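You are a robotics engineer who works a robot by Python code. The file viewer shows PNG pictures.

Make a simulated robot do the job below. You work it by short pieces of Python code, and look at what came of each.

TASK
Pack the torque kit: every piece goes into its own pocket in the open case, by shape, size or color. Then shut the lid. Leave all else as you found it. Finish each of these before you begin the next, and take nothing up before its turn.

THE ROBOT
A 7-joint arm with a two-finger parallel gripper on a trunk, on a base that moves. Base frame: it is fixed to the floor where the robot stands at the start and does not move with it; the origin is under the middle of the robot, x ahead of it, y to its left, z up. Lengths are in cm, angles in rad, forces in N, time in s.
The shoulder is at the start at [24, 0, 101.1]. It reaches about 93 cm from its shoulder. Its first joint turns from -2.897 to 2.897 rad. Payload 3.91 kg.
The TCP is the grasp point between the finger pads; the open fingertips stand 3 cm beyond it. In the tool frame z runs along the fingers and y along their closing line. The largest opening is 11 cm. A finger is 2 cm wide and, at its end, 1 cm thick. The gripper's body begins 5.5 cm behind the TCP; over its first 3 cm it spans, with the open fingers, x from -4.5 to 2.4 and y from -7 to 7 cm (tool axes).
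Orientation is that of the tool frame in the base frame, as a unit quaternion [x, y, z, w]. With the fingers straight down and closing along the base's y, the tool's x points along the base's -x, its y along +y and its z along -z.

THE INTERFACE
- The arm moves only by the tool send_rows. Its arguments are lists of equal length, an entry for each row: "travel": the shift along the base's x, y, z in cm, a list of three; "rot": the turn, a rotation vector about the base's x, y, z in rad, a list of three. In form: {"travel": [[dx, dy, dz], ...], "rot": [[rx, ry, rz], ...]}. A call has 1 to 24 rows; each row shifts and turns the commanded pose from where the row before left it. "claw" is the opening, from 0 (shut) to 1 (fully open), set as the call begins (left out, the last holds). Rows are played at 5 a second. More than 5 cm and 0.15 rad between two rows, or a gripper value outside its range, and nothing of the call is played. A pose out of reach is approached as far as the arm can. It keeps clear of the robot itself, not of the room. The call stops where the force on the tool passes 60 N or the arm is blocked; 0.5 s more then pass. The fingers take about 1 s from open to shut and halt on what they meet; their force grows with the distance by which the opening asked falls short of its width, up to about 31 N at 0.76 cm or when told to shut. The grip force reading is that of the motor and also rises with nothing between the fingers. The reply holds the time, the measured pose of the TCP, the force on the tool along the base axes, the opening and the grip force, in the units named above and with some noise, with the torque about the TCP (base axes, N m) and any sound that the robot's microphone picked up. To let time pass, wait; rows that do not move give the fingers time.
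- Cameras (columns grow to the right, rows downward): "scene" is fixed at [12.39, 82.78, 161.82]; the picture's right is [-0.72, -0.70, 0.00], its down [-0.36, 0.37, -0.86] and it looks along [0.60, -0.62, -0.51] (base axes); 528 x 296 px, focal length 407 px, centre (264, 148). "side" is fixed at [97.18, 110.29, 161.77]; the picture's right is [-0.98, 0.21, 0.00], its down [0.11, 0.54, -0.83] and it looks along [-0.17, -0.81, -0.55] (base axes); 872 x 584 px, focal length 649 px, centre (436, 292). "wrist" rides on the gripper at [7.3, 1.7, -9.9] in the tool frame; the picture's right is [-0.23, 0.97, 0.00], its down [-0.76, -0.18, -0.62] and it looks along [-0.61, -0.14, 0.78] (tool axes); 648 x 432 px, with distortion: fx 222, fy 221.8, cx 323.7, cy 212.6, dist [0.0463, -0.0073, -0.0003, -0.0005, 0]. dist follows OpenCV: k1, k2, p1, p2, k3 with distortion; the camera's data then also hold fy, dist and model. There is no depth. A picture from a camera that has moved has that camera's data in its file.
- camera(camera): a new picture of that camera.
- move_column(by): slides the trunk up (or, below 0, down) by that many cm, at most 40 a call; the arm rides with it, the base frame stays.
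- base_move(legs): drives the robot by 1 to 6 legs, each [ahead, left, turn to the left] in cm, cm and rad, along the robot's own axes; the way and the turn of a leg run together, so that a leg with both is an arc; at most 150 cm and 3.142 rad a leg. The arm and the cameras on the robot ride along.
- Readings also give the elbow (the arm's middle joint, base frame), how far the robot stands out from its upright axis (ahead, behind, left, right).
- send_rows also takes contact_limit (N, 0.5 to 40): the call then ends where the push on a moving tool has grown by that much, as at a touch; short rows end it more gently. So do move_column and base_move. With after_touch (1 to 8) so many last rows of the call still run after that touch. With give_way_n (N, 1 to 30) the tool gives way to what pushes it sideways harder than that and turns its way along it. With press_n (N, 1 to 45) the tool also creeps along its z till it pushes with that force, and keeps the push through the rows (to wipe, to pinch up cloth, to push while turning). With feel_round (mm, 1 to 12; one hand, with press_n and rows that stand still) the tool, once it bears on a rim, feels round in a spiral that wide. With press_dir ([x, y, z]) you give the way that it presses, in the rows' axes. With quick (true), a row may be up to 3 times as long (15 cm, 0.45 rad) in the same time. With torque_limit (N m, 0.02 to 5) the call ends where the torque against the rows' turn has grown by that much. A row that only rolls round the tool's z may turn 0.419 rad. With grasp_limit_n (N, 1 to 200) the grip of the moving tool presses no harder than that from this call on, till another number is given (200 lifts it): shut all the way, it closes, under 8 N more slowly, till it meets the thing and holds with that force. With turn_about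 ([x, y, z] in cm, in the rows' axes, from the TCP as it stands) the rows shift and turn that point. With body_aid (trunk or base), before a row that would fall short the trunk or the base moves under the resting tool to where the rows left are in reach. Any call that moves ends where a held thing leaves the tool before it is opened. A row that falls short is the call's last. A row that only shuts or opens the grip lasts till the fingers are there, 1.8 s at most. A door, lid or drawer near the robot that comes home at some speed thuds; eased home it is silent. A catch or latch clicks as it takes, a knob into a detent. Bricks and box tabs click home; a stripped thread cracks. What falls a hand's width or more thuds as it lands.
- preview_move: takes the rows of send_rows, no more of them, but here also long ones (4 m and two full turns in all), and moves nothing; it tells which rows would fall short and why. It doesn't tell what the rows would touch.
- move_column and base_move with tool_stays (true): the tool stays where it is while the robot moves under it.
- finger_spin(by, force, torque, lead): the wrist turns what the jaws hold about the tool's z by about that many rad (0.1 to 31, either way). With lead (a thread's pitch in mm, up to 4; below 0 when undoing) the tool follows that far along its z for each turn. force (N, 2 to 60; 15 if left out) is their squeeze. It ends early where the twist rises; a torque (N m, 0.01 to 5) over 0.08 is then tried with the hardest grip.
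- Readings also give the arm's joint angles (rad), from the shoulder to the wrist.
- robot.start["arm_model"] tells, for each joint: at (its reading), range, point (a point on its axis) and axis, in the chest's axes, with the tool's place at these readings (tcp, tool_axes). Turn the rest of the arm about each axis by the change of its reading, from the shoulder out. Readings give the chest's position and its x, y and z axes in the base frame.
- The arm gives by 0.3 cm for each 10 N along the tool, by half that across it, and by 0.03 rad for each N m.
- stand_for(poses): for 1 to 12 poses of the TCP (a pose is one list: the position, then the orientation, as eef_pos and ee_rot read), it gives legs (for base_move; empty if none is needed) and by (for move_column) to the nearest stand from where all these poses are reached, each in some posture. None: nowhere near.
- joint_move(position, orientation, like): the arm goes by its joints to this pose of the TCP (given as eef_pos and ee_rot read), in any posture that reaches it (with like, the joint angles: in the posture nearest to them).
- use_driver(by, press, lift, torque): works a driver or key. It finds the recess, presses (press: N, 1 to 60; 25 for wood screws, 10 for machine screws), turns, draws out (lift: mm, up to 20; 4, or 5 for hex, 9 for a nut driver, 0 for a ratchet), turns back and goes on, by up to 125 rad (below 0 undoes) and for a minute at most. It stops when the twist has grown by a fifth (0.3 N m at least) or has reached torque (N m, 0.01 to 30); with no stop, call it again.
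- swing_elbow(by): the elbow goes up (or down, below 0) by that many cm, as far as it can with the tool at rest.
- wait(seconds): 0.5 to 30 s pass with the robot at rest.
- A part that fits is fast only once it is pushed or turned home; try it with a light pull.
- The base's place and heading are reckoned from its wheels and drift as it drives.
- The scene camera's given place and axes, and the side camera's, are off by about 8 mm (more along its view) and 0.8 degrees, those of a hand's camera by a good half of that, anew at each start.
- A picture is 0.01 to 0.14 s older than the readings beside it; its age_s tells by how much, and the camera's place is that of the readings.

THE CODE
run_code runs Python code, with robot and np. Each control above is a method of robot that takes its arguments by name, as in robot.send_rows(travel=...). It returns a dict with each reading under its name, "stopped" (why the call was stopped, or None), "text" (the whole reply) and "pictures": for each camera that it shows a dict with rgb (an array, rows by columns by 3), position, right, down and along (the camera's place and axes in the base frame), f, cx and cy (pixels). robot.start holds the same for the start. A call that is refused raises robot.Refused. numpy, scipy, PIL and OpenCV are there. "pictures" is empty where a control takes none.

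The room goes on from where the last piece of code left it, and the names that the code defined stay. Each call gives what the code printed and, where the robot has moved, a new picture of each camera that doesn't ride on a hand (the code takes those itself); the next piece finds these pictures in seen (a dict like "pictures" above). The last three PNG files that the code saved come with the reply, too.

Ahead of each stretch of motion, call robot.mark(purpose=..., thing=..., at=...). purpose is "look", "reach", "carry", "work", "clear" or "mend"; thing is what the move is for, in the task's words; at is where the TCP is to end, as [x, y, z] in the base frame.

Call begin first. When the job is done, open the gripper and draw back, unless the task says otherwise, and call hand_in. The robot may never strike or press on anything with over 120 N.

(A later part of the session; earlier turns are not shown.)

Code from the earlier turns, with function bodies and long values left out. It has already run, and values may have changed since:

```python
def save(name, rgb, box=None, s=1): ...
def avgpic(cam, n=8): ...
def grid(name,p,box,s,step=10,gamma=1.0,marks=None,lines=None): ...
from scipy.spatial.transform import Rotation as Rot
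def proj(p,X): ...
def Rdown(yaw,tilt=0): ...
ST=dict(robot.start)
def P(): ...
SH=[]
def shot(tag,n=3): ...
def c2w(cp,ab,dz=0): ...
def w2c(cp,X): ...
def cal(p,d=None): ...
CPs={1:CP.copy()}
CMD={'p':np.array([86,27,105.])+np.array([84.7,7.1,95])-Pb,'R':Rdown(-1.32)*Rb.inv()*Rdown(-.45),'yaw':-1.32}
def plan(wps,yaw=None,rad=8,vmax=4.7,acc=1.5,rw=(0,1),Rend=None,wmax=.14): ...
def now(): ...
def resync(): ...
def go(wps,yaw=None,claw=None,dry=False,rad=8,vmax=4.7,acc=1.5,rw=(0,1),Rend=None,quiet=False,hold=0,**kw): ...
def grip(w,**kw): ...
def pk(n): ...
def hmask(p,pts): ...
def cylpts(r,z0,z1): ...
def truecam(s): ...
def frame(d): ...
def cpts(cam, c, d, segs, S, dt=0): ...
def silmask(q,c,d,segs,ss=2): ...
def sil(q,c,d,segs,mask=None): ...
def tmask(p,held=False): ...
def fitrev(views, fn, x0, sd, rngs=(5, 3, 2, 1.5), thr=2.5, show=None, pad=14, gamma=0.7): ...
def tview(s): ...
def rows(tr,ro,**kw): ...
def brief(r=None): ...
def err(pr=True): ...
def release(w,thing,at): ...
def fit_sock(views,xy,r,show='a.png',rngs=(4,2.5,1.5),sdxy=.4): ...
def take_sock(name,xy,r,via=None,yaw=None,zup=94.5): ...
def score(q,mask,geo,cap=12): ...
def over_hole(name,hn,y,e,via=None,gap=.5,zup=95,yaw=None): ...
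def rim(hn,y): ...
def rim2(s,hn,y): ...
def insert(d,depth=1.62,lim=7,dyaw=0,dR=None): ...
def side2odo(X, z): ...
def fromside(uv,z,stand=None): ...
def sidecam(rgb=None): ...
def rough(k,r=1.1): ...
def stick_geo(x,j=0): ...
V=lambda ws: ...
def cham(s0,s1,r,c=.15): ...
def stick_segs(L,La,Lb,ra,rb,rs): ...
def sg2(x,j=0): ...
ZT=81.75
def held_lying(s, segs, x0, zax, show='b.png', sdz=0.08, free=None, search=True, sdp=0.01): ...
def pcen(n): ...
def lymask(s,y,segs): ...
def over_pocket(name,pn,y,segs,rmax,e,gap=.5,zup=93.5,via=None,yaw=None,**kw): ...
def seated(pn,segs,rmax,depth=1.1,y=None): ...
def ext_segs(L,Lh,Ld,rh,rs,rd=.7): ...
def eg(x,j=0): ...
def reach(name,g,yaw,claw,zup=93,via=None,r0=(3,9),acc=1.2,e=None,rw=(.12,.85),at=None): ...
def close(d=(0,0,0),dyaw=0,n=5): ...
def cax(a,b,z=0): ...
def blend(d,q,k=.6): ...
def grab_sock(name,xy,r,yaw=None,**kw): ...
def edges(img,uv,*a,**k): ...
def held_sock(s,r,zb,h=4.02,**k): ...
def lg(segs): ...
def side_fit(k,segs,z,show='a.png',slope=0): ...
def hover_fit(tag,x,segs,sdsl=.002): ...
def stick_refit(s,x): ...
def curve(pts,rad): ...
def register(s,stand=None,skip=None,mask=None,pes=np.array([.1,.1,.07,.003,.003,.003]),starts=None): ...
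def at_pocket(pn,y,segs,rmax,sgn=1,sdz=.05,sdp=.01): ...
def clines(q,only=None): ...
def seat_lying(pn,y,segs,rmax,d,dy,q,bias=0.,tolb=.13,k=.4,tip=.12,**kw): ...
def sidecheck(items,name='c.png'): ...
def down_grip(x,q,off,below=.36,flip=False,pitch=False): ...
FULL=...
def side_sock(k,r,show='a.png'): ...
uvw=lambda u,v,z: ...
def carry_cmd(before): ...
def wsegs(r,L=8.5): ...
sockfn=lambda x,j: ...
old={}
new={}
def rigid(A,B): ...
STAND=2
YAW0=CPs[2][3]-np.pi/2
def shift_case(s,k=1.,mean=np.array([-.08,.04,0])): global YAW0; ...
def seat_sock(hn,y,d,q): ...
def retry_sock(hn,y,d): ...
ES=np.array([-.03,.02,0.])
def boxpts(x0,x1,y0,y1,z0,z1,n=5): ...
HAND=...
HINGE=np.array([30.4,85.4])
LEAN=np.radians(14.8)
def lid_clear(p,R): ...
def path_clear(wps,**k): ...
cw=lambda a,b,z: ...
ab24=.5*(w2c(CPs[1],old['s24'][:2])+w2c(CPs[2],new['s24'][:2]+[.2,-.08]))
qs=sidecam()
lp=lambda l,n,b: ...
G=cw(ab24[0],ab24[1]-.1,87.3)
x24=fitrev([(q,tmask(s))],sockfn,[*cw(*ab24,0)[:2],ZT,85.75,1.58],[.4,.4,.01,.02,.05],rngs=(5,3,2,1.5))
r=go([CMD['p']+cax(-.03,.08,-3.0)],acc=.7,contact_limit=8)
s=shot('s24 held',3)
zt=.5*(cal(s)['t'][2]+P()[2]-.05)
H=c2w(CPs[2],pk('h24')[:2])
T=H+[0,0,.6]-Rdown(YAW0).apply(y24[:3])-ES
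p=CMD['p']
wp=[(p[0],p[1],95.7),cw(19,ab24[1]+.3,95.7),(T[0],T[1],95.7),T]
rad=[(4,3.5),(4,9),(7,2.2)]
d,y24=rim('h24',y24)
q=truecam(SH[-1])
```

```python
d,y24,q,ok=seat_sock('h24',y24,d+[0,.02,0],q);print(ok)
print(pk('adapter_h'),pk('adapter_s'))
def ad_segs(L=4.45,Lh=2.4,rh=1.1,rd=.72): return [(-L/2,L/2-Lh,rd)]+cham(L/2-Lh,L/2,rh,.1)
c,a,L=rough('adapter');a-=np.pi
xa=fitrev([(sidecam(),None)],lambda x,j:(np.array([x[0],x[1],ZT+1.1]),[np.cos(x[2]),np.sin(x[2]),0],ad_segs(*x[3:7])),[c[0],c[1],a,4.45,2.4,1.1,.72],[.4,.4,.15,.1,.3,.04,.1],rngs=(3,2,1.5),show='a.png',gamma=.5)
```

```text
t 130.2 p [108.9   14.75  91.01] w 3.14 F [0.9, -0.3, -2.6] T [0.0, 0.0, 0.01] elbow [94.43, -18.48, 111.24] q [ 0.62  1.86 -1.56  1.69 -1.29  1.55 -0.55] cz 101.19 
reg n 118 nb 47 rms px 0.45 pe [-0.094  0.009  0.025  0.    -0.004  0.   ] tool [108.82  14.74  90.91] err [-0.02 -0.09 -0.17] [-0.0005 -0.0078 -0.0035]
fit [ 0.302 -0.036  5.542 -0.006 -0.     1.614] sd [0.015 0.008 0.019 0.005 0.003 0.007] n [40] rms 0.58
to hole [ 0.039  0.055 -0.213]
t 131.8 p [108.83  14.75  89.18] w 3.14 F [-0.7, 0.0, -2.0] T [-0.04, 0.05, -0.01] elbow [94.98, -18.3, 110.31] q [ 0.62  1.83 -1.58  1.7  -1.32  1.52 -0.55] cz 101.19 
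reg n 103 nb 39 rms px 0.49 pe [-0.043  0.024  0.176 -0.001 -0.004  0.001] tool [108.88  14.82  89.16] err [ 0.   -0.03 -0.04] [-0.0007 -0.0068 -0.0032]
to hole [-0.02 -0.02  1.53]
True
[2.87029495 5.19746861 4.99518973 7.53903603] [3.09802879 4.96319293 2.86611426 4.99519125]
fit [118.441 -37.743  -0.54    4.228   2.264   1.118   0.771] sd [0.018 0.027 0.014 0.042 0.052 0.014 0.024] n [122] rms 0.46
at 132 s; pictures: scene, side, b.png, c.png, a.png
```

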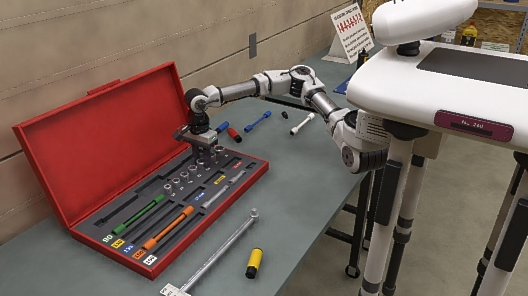

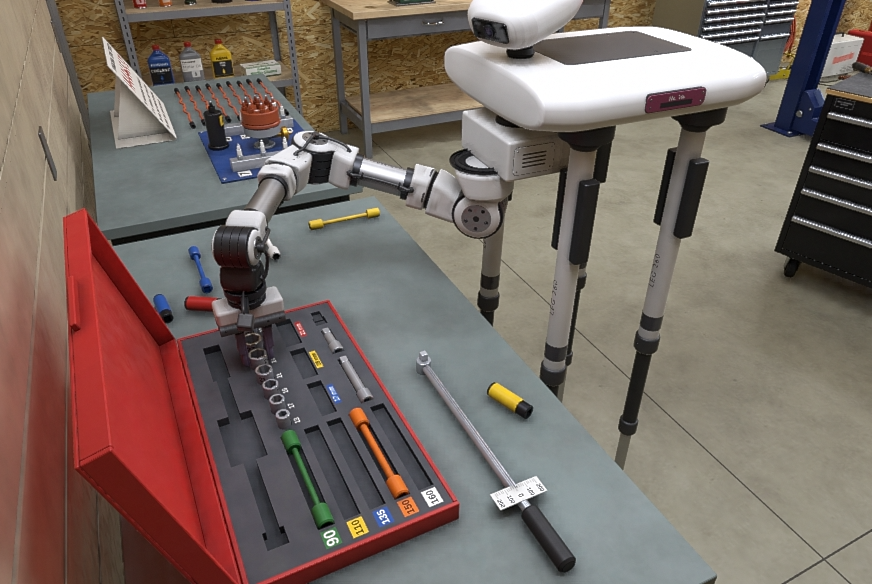

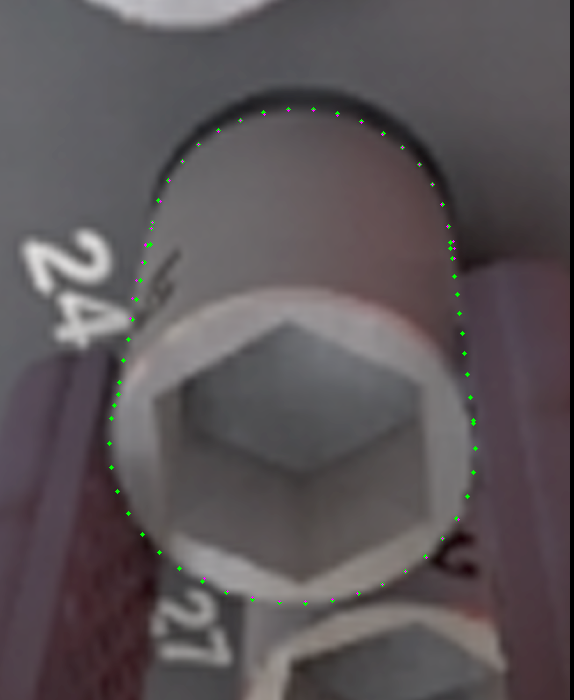

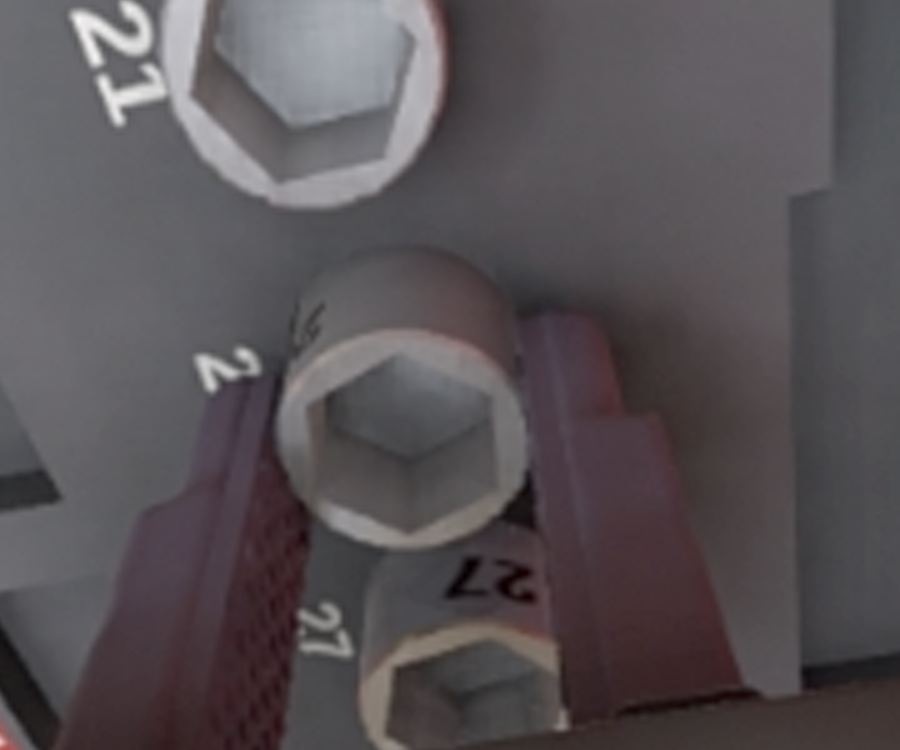

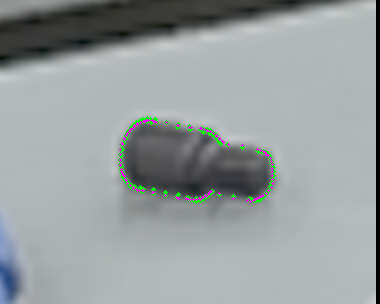

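```python
release(4.2,'24 mm socket',CMD['p']+[0,0,5]);FULL.append('h24')
dv=np.array([np.cos(xa[2]),np.sin(xa[2])]);g=np.r_[xa[:2]+.95*dv,85.6];p=CMD['p']
path_clear([(p[0],p[1],94),(g[0],g[1],94),g],yaw=xa[2]-np.pi,rad=[(3.5,8),(9,4)],rw=(.08,.92))
reach('adapter',g+[0,0,2.4],xa[2]-np.pi,4.2,zup=94,at=g,r0=(3.5,8),rw=(.08,.92))
s=shot('adapter hover',4);q=register(s)
grid('b.png',q,(250,110,400,230),8,step=0,gamma=.5)
xa2=fitrev([(q,tmask(s))],lambda x,j:(np.array([x[0],x[1],ZT+1.1]),[np.cos(x[2]),np.sin(x[2]),0],ad_segs(*x[3:7])),xa,[.4,.4,.15,.1,.3,.04,.1],rngs=(7,5,3,2,1.5),show='a.png',gamma=.5)
```

```text
grip -> w 4.17 gf 0.1 F [-0.2, -0.4, -0.5] T [0.01, 0.0, 0.01] t 132.7 None
lid clearance min 7.5 end 35.8
23 rows t 137.8 p [119.5  -38.38  88.16] w 4.17 F [-0.1, 0.6, 0.0] T [-0.02, -0.02, 0.03] elbow [83.44, -35.62, 108.42] q [ 1.21  1.8  -1.74  1.05 -1.29  1.54  0.56] cz 101.1 
reg n 0 nb 0 rms px 0.00 pe [0. 0. 0. 0. 0. 0.] tool [119.41 -38.26  88.03] err [ 0.11 -0.01  0.01] [-0.0036  0.0003 -0.0026]
fit [118.2   -37.444  -0.536   4.462   2.402   1.123   0.7  ] sd [0.008 0.006 0.003 0.018 0.019 0.006 0.009] n [97] rms 0.68
at 138 s; pictures: scene, side, b.png, a.png
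```

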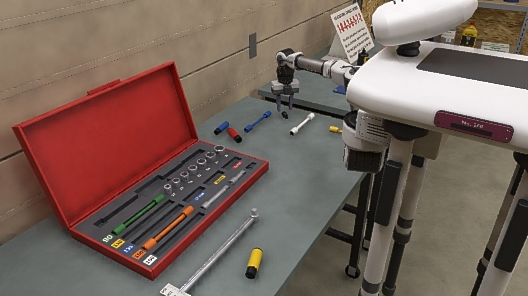

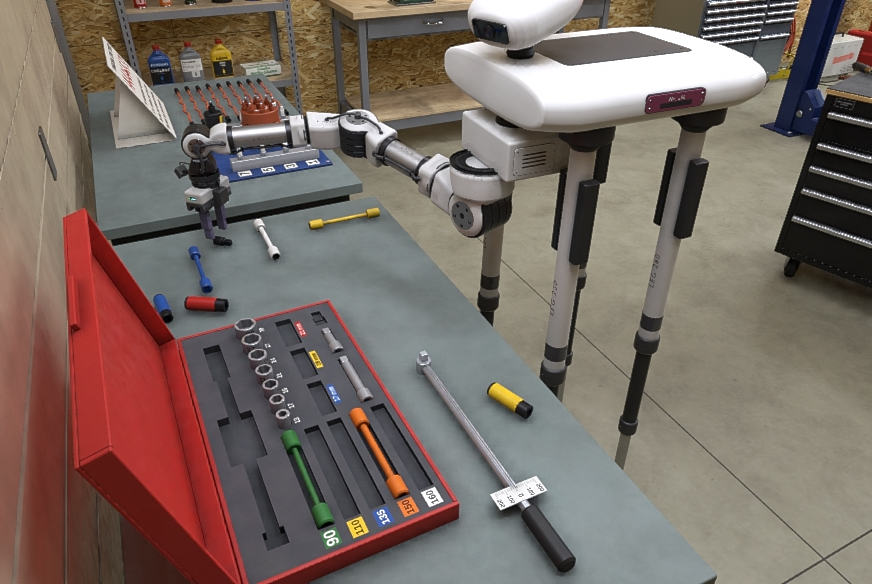

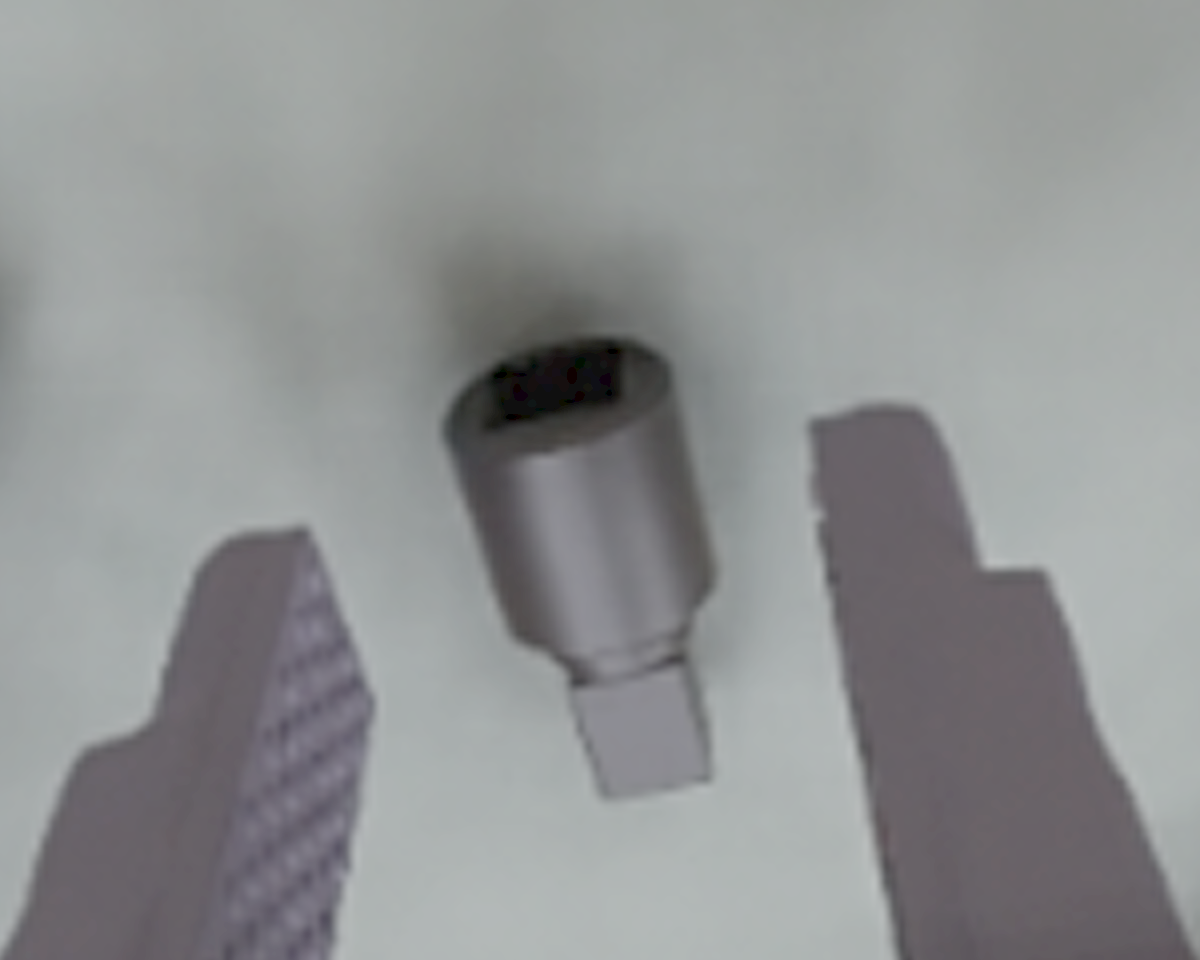

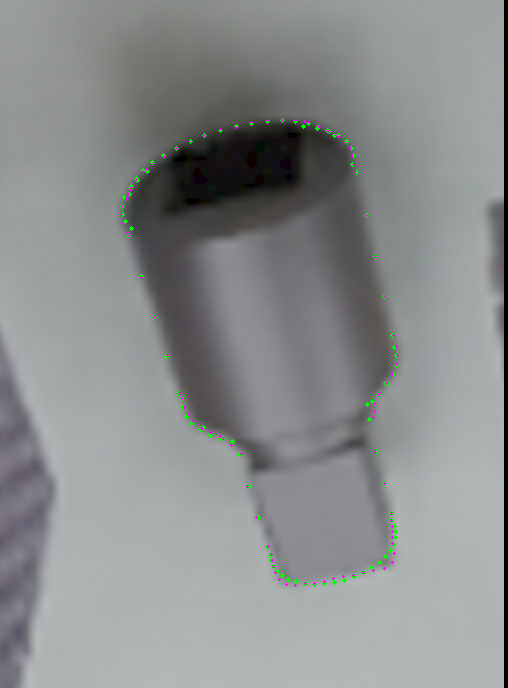

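```python
SEG_AD=ad_segs(4.47,2.4,1.11,.7)
xa3=np.array([xa2[0],xa2[1],xa2[2],ZT+1.1,0,0])
c_=down_grip(xa3,q,.95,below=.3);print(c_)
sh=shot('adapter held',4);ya=held_lying(sh,SEG_AD,[c_[0],-.02,c_[2],0,0,0],None,sdp=.01)
assert 2.0<ST['gripper_width']<2.3
ya[3]=np.clip(ya[3],-.004,.004)
d,dy,ya2,tg,q=over_pocket('adapter','adapter',ya,SEG_AD,1.1,ES,gap=.45,zup=92.5,sdz=.02,sdp=.004);print('blend',blend(d,q))
```

```text
5 rows t 139.0 p [119.17 -38.01  85.54] w 4.17 F [-0.1, 0.2, -0.5] T [-0.02, 0.0, 0.02] elbow [82.86, -35.97, 107.83] q [ 1.23  1.77 -1.75  1.1  -1.31  1.5   0.59] cz 101.1 
grip -> w 2.15 gf 30.9 F [0.2, 0.8, -0.7] T [0.02, -0.05, -0.02] t 140.2 None
tool x [ 0.86  -0.511  0.   ]
[-1.11459637  0.00418666  2.63      ]
fit [-0.955 -0.037  2.658  0.011 -0.006  0.005] sd [0.036 0.012 0.06  0.007 0.008 0.014] n [47] rms 0.67
24 rows t 145.4 p [97.4   3.51 89.29] w 2.15 F [0.7, -0.2, -1.4] T [0.0, -0.01, 0.02] elbow [87.45, -31.4, 110.9] q [ 1.04  1.83 -1.44  2.22 -1.29  1.52 -0.44] cz 101.1 
fit [-0.97  -0.021  2.647 -0.007 -0.003  0.037] sd [0.014 0.013 0.02  0.007 0.004 0.011] n [46] rms 0.75
reg n 64 nb 31 rms px 0.18 pe [ 0.018  0.02   0.054  0.    -0.001  0.001] tool [97.36  3.49 89.28] err [ 0.09 -0.27 -0.08] [ 0.0001 -0.0034 -0.0009]
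to pocket [-0.145  0.298 -0.383] in case axes [-0.066  0.324 -0.383] dyaw -0.0103 slope 0.0023 tip gap 1.15
blend [-0.07430134  0.12531486 -0.43015024]
at 145 s; pictures: scene, side, b.png, c.png
```

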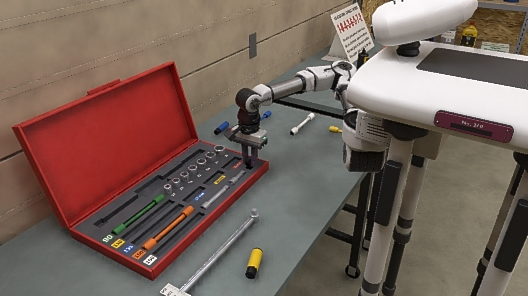

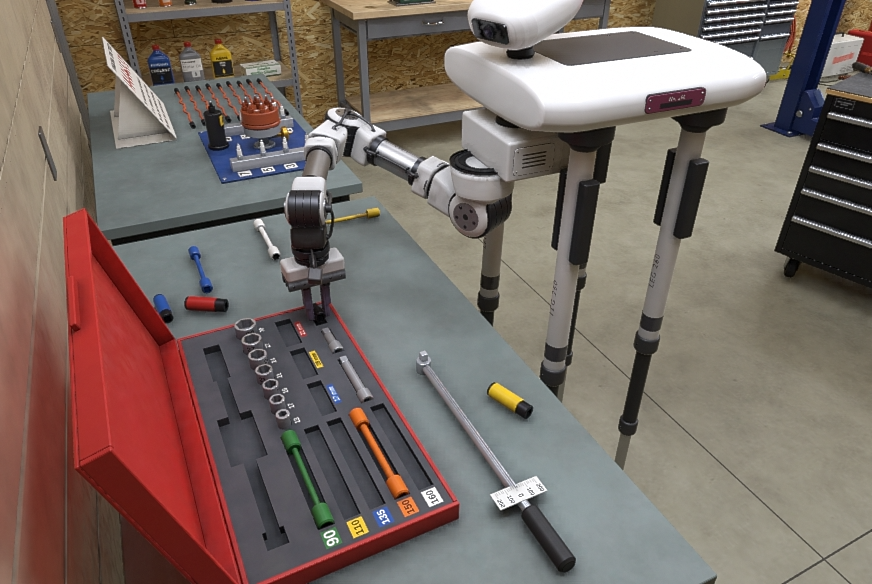

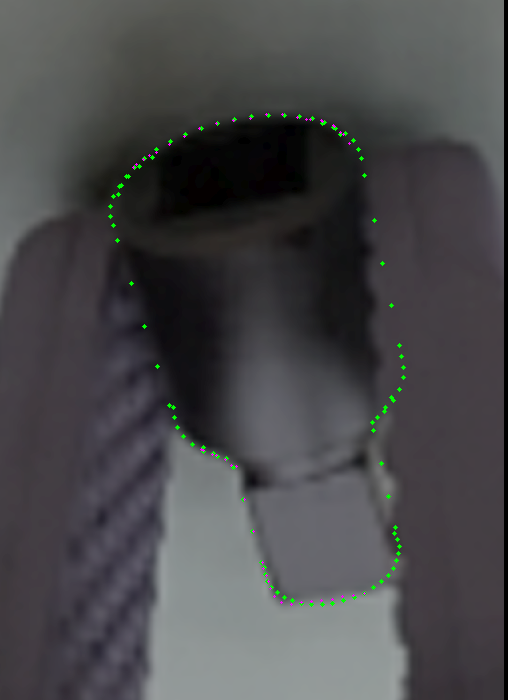

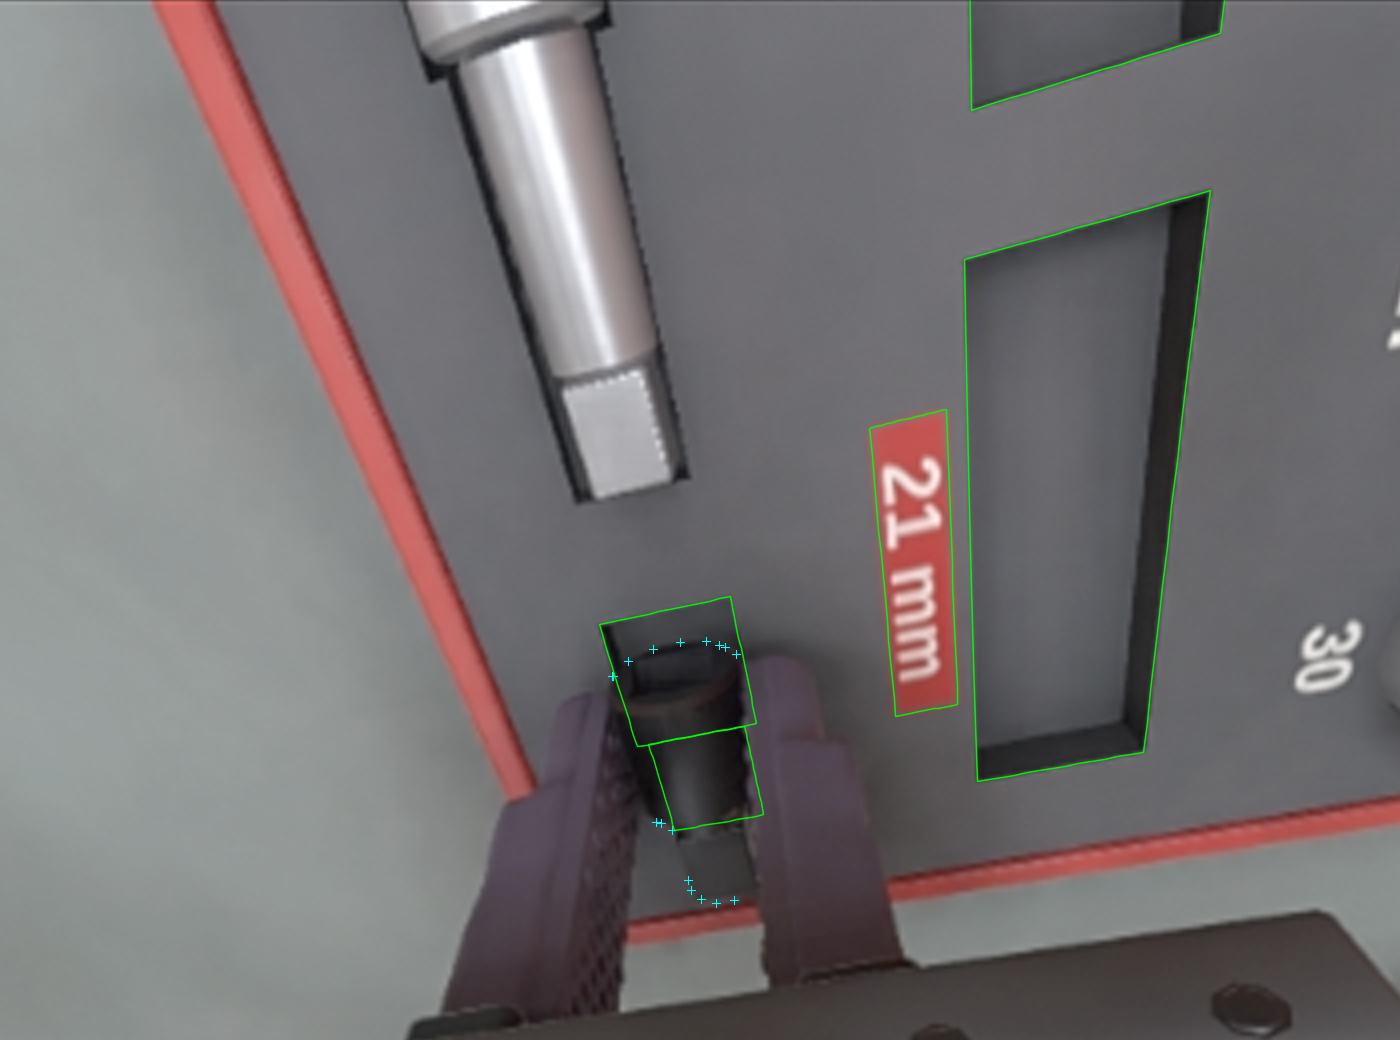

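```python
d,dy,ya2,q,ok=seat_lying('adapter',ya2,SEG_AD,1.1,d,dy*.4,q,bias=.02,tip=.17,sdz=.01,sdp=.003,tolb=.11);print(ok)
```

```text
t 146.2 p [97.33  3.83 89.11] w 2.15 F [-0.4, -0.1, -1.4] T [0.02, -0.01, 0.02] elbow [87.61, -31.14, 110.99] q [ 1.04  1.83 -1.44  2.22 -1.29  1.51 -0.42] cz 101.1 
fit [-0.949 -0.042  2.649 -0.001 -0.004  0.013] sd [0.01  0.013 0.01  0.008 0.003 0.01 ] n [47] rms 0.70
reg n 62 nb 31 rms px 0.16 pe [ 0.015  0.006 -0.013 -0.001  0.001  0.001] tool [97.31  3.73 89.06] err [ 0.15 -0.23 -0.04] [-0.0003 -0.0008 -0.0052]
to pocket [-0.06   0.046 -0.158] in case axes [-0.047  0.059 -0.158] dyaw 0.0040 slope 0.0033 tip gap 0.93
t 147.6 p [97.27  3.82 88.45] w 2.15 F [0.3, 0.6, -0.8] T [0.03, -0.03, 0.02] elbow [87.41, -30.8, 110.67] q [ 1.03  1.82 -1.46  2.23 -1.31  1.5  -0.43] cz 101.1 
fit [-0.967 -0.004  2.649 -0.001 -0.004  0.035] sd [0.012 0.014 0.01  0.008 0.003 0.013] n [47] rms 1.04
reg n 56 nb 26 rms px 0.16 pe [ 0.008 -0.089 -0.027 -0.001  0.002 -0.001] tool [97.33  3.78 88.4 ] err [ 0.18 -0.18  0.06] [ 0.0016 -0.0009 -0.0014]
to pocket [-0.12  -0.007  0.503] in case axes [-0.118  0.023  0.503] dyaw -0.0024 slope 0.0052 tip gap 0.27
True
at 148 s; pictures: scene, side, c.png
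```

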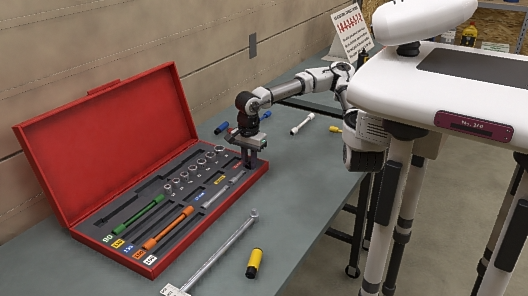

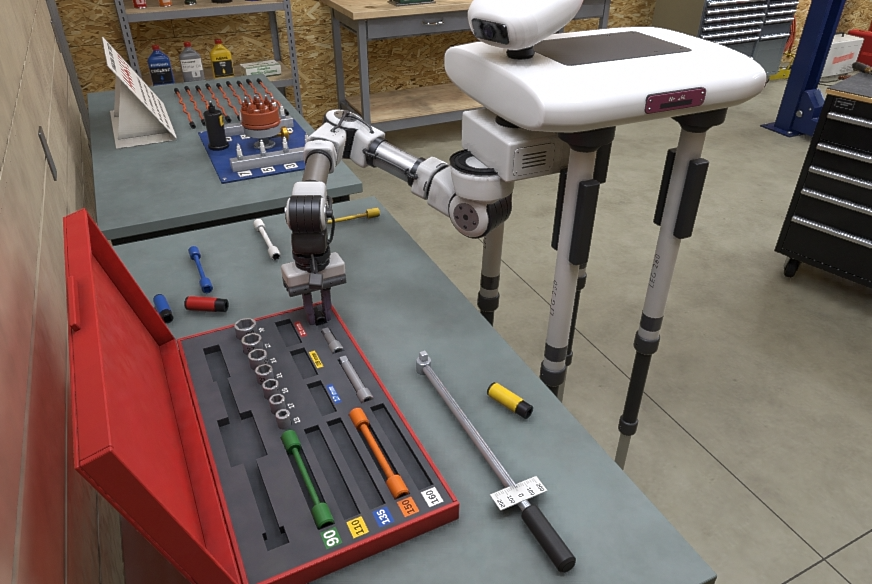

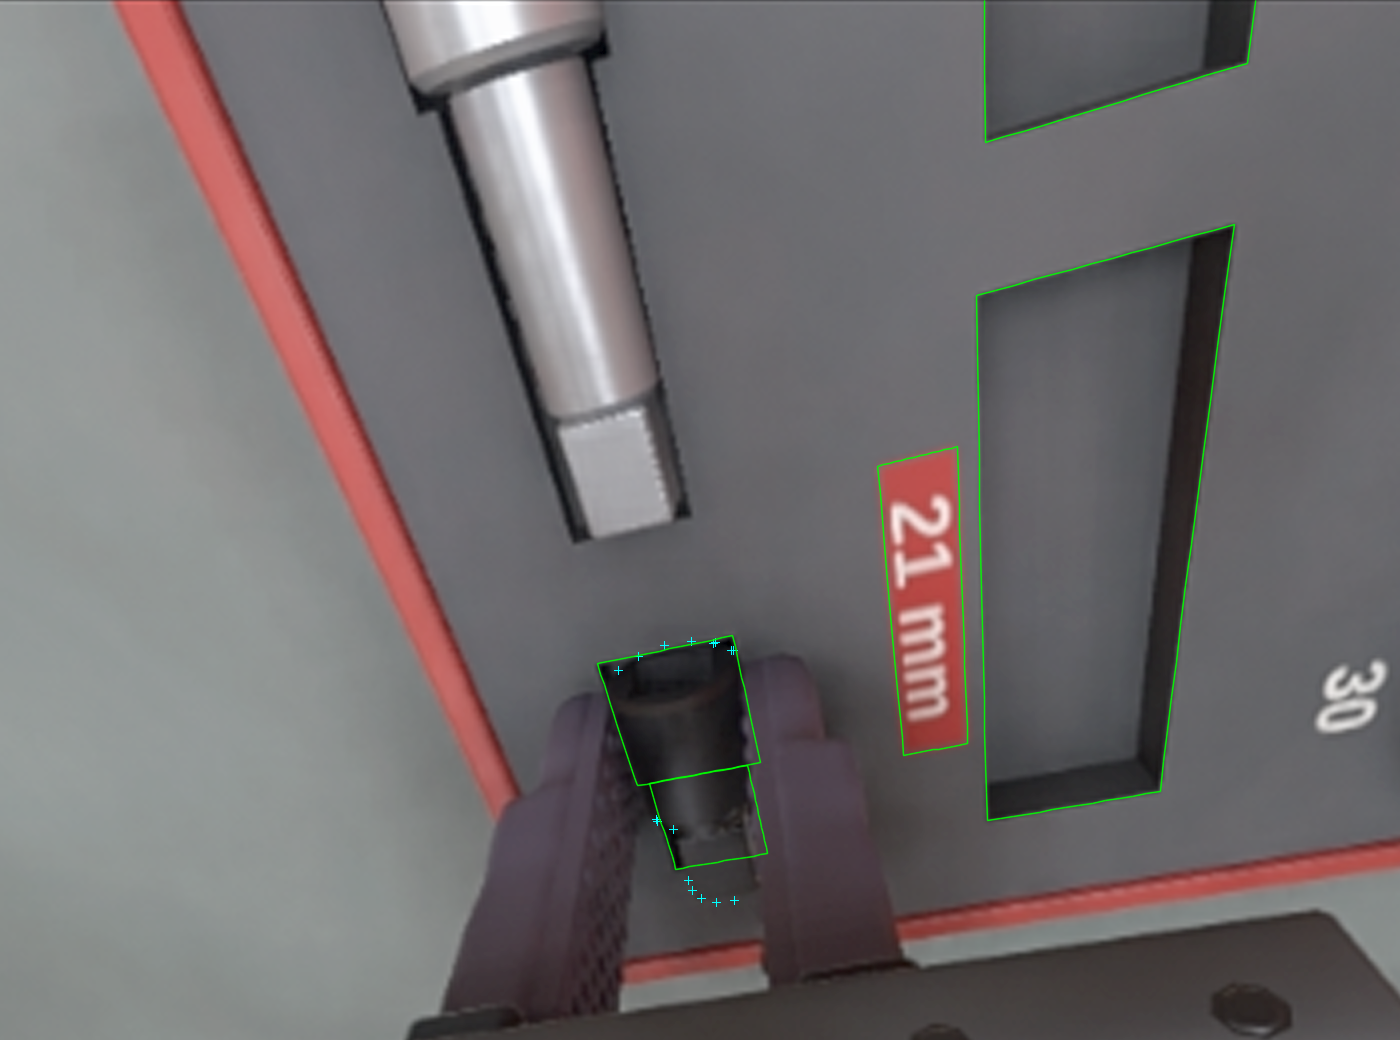

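```python
release(3.4,'adapter',CMD['p']+[0,0,5]);FULL+=['adapter_h','adapter_s']
s=shot('adapter rel',3);grid('b.png',s,(250,110,400,250),6,step=0,gamma=.55)
SEG_W={'red':wsegs(1.475),'yellow':wsegs(1.36),'blue':wsegs(1.245)};RW={'red':1.47,'yellow':1.35,'blue':1.23}
xr=new['red'].copy();xr[:2]+=[.15,-.05];xr[3]=ZT+RW['red']
g=np.r_[xr[:2],xr[3]+2.68];p=CMD['p']
assert path_clear([(p[0],p[1],93.5),(g[0],g[1],93.5),g],yaw=xr[2]-np.pi,rad=[(3.5,8),(9,4)],rw=(.12,.85))>2
reach('red 21 mm wheel-nut socket',g+[0,0,2.6],xr[2]-np.pi,4.9,zup=93.5,at=g,r0=(3.5,8))
xr,q=hover_fit('red hover',xr,SEG_W['red'])
grid('c.png',avgpic('side',4),(270,290,400,420),8,step=0,gamma=.6)
```

```text
grip -> w 3.44 gf 0.1 F [0.4, 0.2, 0.8] T [-0.02, 0.0, 0.02] t 148.4 None
lid clearance min 8.4 end 8.4
13 rows t 151.3 p [120.4  -10.05  88.52] w 4.94 F [-0.3, -0.3, 0.6] T [-0.02, 0.01, -0.02] elbow [90.4, -29.76, 105.24] q [ 0.96  1.67 -1.48  1.42 -1.48  1.67 -2.16] cz 101.1 
reg n 0 nb 0 rms px 0.00 pe [0. 0. 0. 0. 0. 0.] tool [120.45 -10.02  88.42] err [ 0.12 -0.2  -0.1 ] [ 0.0015  0.0018 -0.0031]
fit [120.192  -9.672   2.825  83.262  -0.002  -0.   ] sd [0.006 0.005 0.001 0.016 0.002 0.004] n [117] rms 0.77
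at 151 s; pictures: scene, side, b.png, a.png, c.png
```

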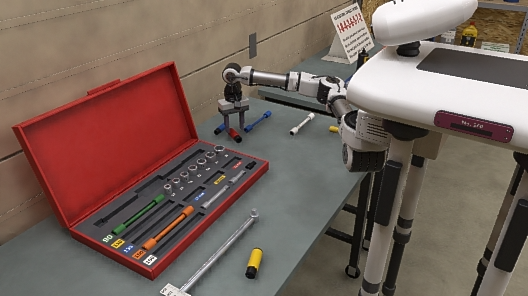

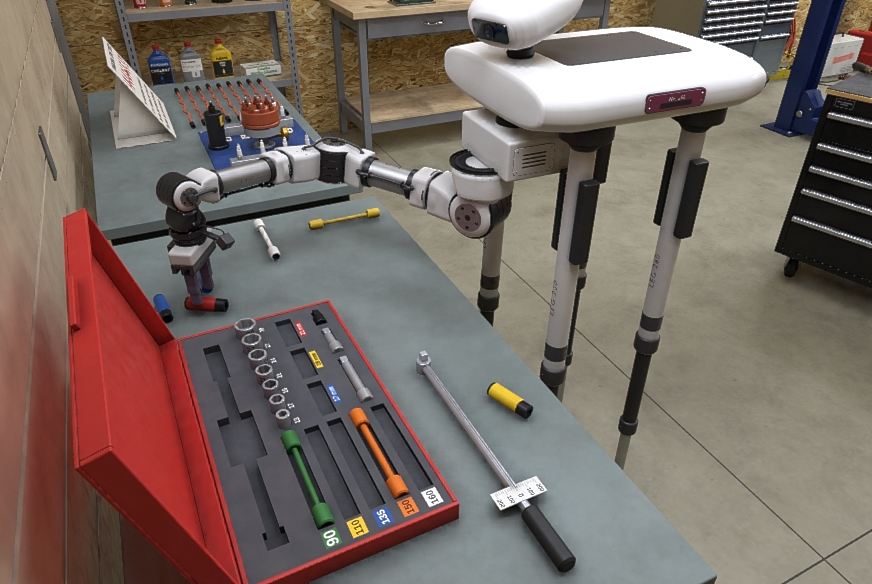

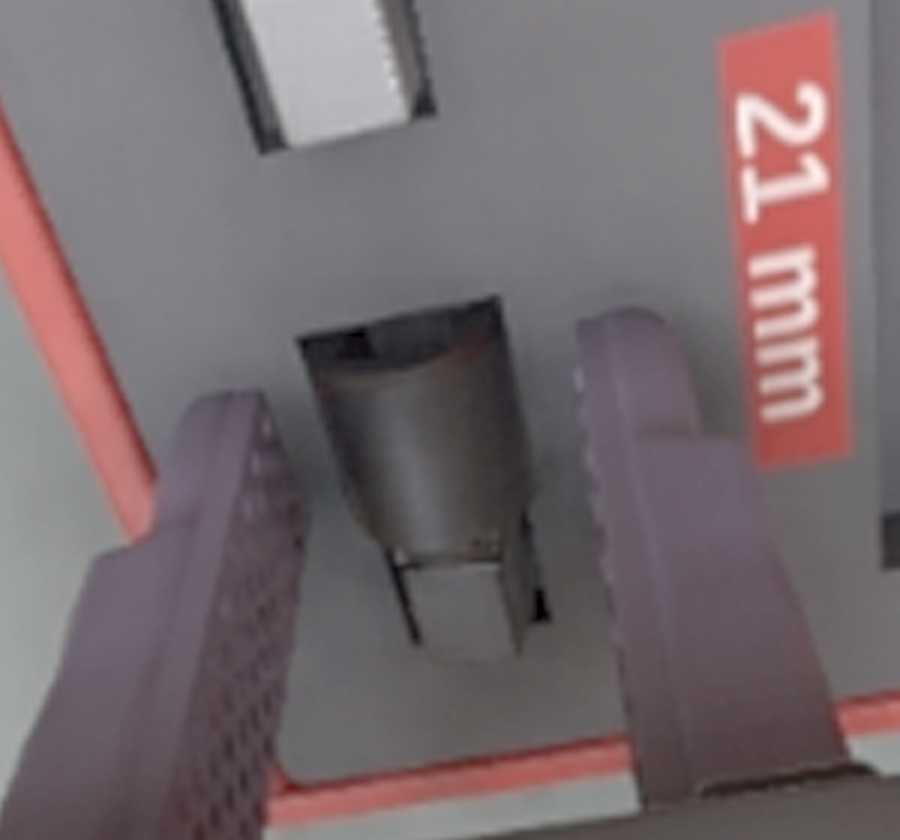

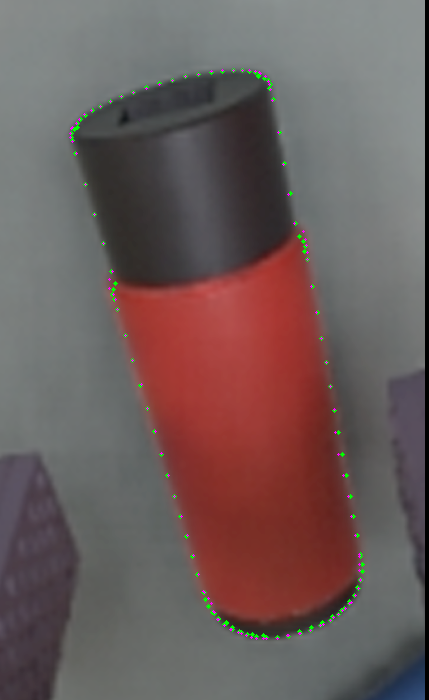

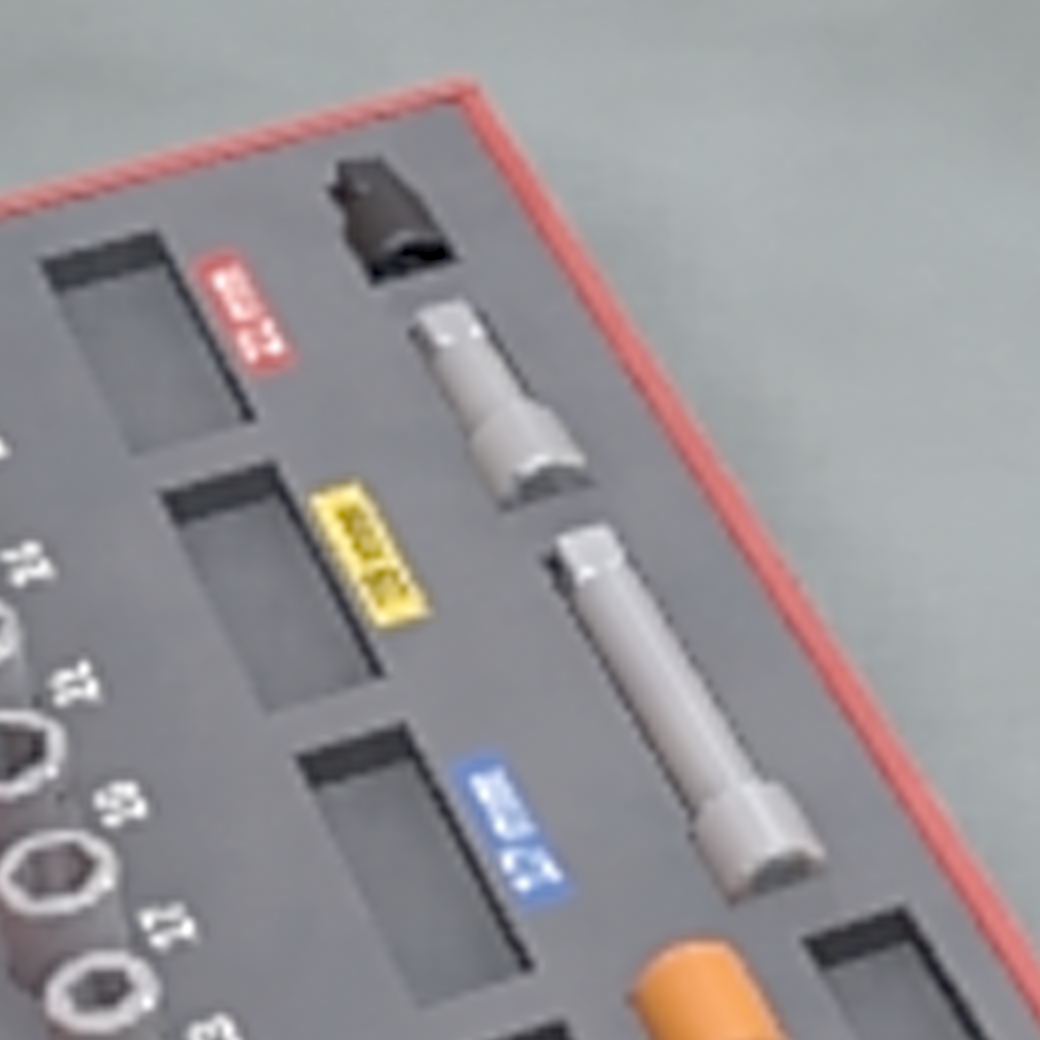

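```python
xr[3]=ZT+RW['red'];xr[4]=0
c_=down_grip(xr,q,-.2,below=.32);print(c_)
sh=shot('red held',4);yr=held_lying(sh,SEG_W['red'],[c_[0],-.02,c_[2],0,0,0],None,sdp=.01)
assert 2.75<ST['gripper_width']<3.05
yr[3]=np.clip(yr[3],-.004,.004);ES=np.array([.03,-.06,0])
d,dy,yr,tg,q=over_pocket('red 21 mm wheel-nut socket','Wred',yr,SEG_W['red'],1.47,ES,gap=.5,zup=94,sdz=.03,sdp=.006);print('blend',blend(d,q))
```

```text
5 rows t 152.6 p [120.48  -9.68  86.03] w 4.94 F [-0.2, 0.5, 0.2] T [0.0, 0.02, 0.02] elbow [90.14, -30.01, 103.69] q [ 0.95  1.64 -1.51  1.43 -1.51  1.64 -2.14] cz 101.1 
grip -> w 2.89 gf 31.5 F [-0.4, -0.5, -0.3] T [0.04, -0.03, 0.03] t 153.4 None
tool x [-0.95   0.311  0.   ]
[ 0.27285987 -0.09166216  2.73      ]
fit [ 0.371 -0.009  2.691 -0.01   0.016  0.007] sd [0.011 0.008 0.035 0.003 0.007 0.007] n [82] rms 0.79
13 rows t 156.5 p [103.38   5.95  89.96] w 2.89 F [0.7, 0.0, -1.7] T [-0.02, 0.01, -0.02] elbow [90.23, -27.58, 109.97] q [ 0.92  1.81 -1.47  2.   -1.32  1.56 -0.51] cz 101.1 
fit [ 0.367 -0.015  2.715 -0.004  0.016  0.029] sd [0.009 0.006 0.022 0.002 0.004 0.006] n [82] rms 0.70
reg n 56 nb 25 rms px 0.19 pe [ 0.014 -0.122  0.007 -0.    -0.005 -0.002] tool [103.39   5.9   89.86] err [-0.15 -0.14  0.05] [-0.0008 -0.0089 -0.0052]
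to pocket [ 0.163  0.085 -0.524] in case axes [ 0.179  0.042 -0.524] dyaw 0.0050 slope -0.0186 tip gap 1.73
blend [ 0.0524214   0.03850208 -0.49496257]
at 156 s; pictures: scene, side, b.png, c.png
```

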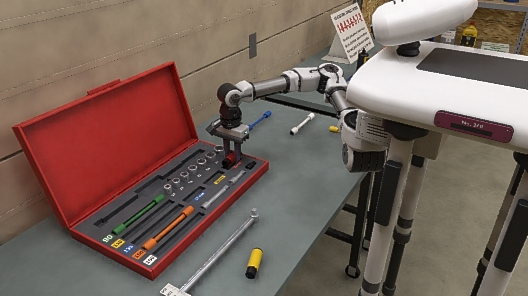

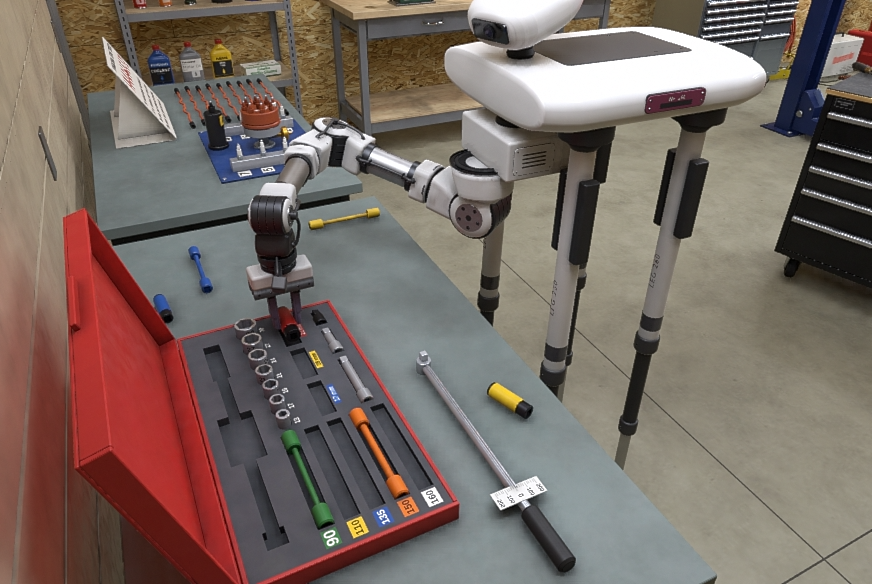

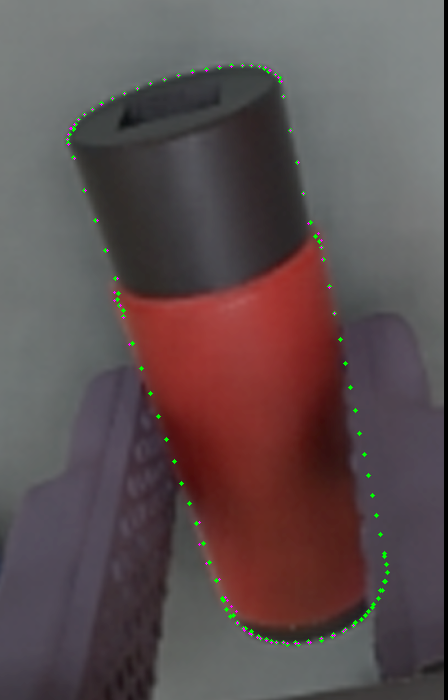

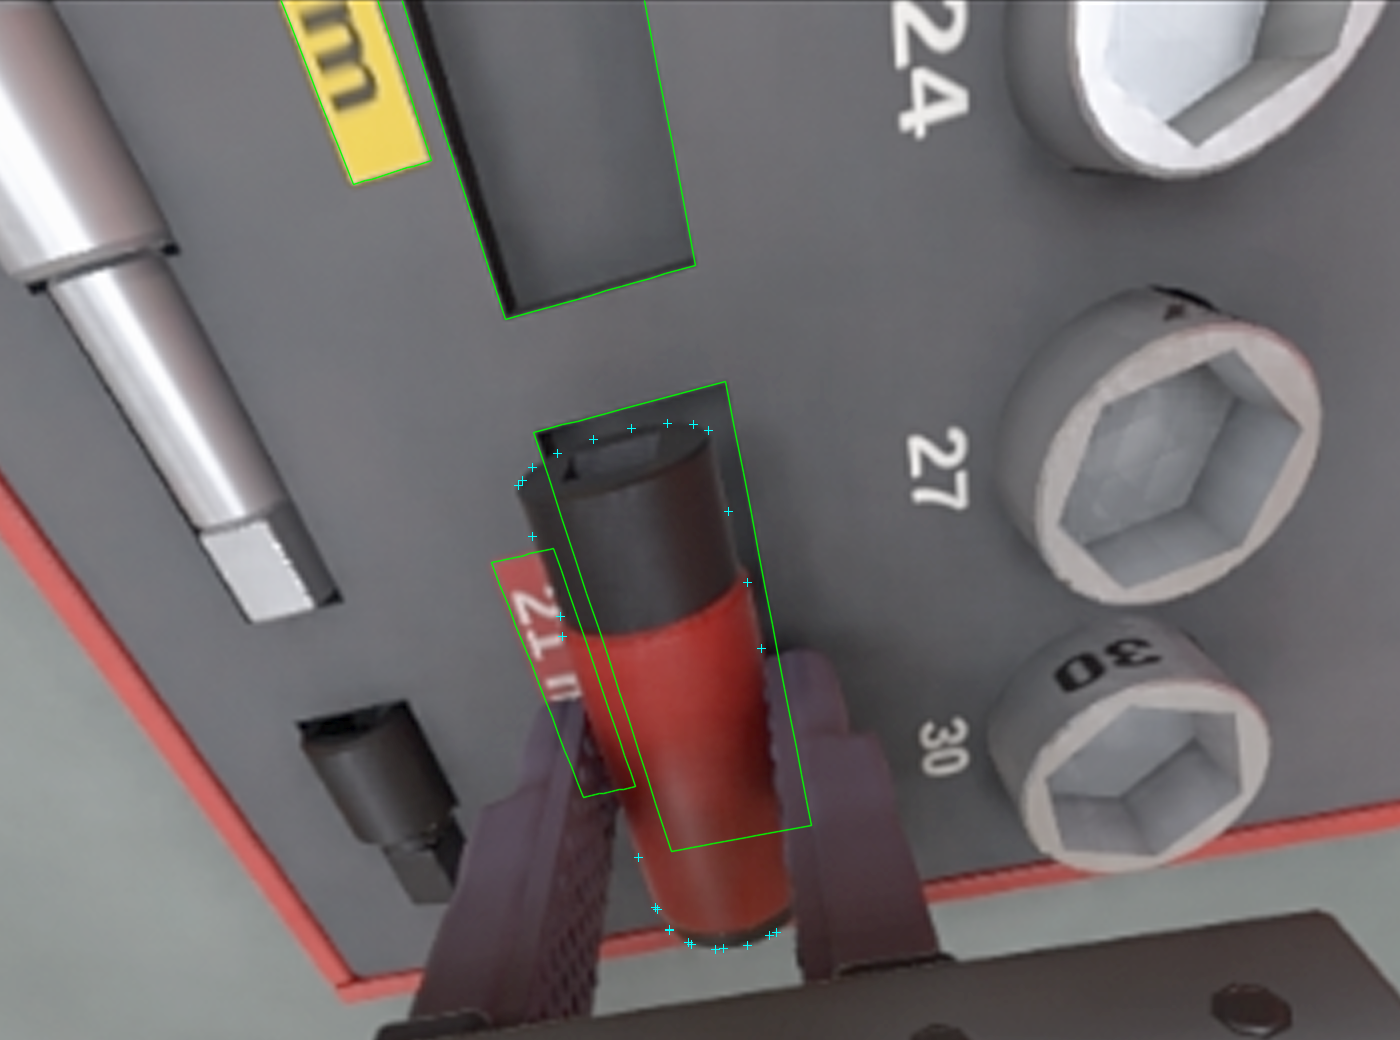

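```python
d,dy,yr,q,ok=seat_lying('Wred',yr,SEG_W['red'],1.47,d,dy,q,tip=.22,sdz=.02,sdp=.004,tolb=.11);print(ok)
if ok:
    release(4.3,'red 21 mm wheel-nut socket',CMD['p']+[0,0,5]);FULL+=['Wred']
    s=shot('red rel',3);grid('b.png',s,(230,70,420,260),5,step=0,gamma=.6)
    xb=new['blue'].copy();xb[:2]+=[.1,0];xb[3]=ZT+RW['blue'];print(w2c(CPs[2],xb[:2]))
    g=np.r_[xb[:2],xb[3]+2.68];p=CMD['p']
    path_clear([(p[0],p[1],94),cw(20,-13,94),(g[0],g[1],94),g],yaw=xb[2]-np.pi,rad=[(3.5,8),(12,7),(6,4)])
    go([(p[0],p[1],94),cw(20,-13,94),(g[0],g[1],94),g],yaw=xb[2]-np.pi,rad=[(3.5,8),(12,7),(6,4)],dry=True)
```

```text
t 157.8 p [103.59   5.99  88.46] w 2.89 F [-1.8, -1.4, -1.3] T [0.03, -0.03, 0.0] elbow [90.61, -27.72, 109.28] q [ 0.91  1.79 -1.5   2.   -1.34  1.54 -0.52] cz 101.11 
fit [ 0.379 -0.026  2.721 -0.016  0.014  0.058] sd [0.009 0.007 0.016 0.002 0.003 0.006] n [79] rms 0.95
reg n 50 nb 21 rms px 0.18 pe [-0.046 -0.039 -0.003  0.    -0.004  0.   ] tool [103.72   5.97  88.38] err [ 0.06 -0.14  0.08] [ 0.0003 -0.0075 -0.0066]
to pocket [-0.151  0.008  0.961] in case axes [-0.144  0.045  0.961] dyaw -0.0092 slope -0.0161 tip gap 0.25
True
grip -> w 4.26 gf 0.0 F [1.5, 0.3, 1.4] T [-0.01, 0.04, 0.01] t 158.5 None
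[ 31.36092435 -15.42976235]
lid clearance min 4.3 end 4.4
12 rows: every row is in reach
at 159 s; pictures: scene, side, c.png, b.png
```

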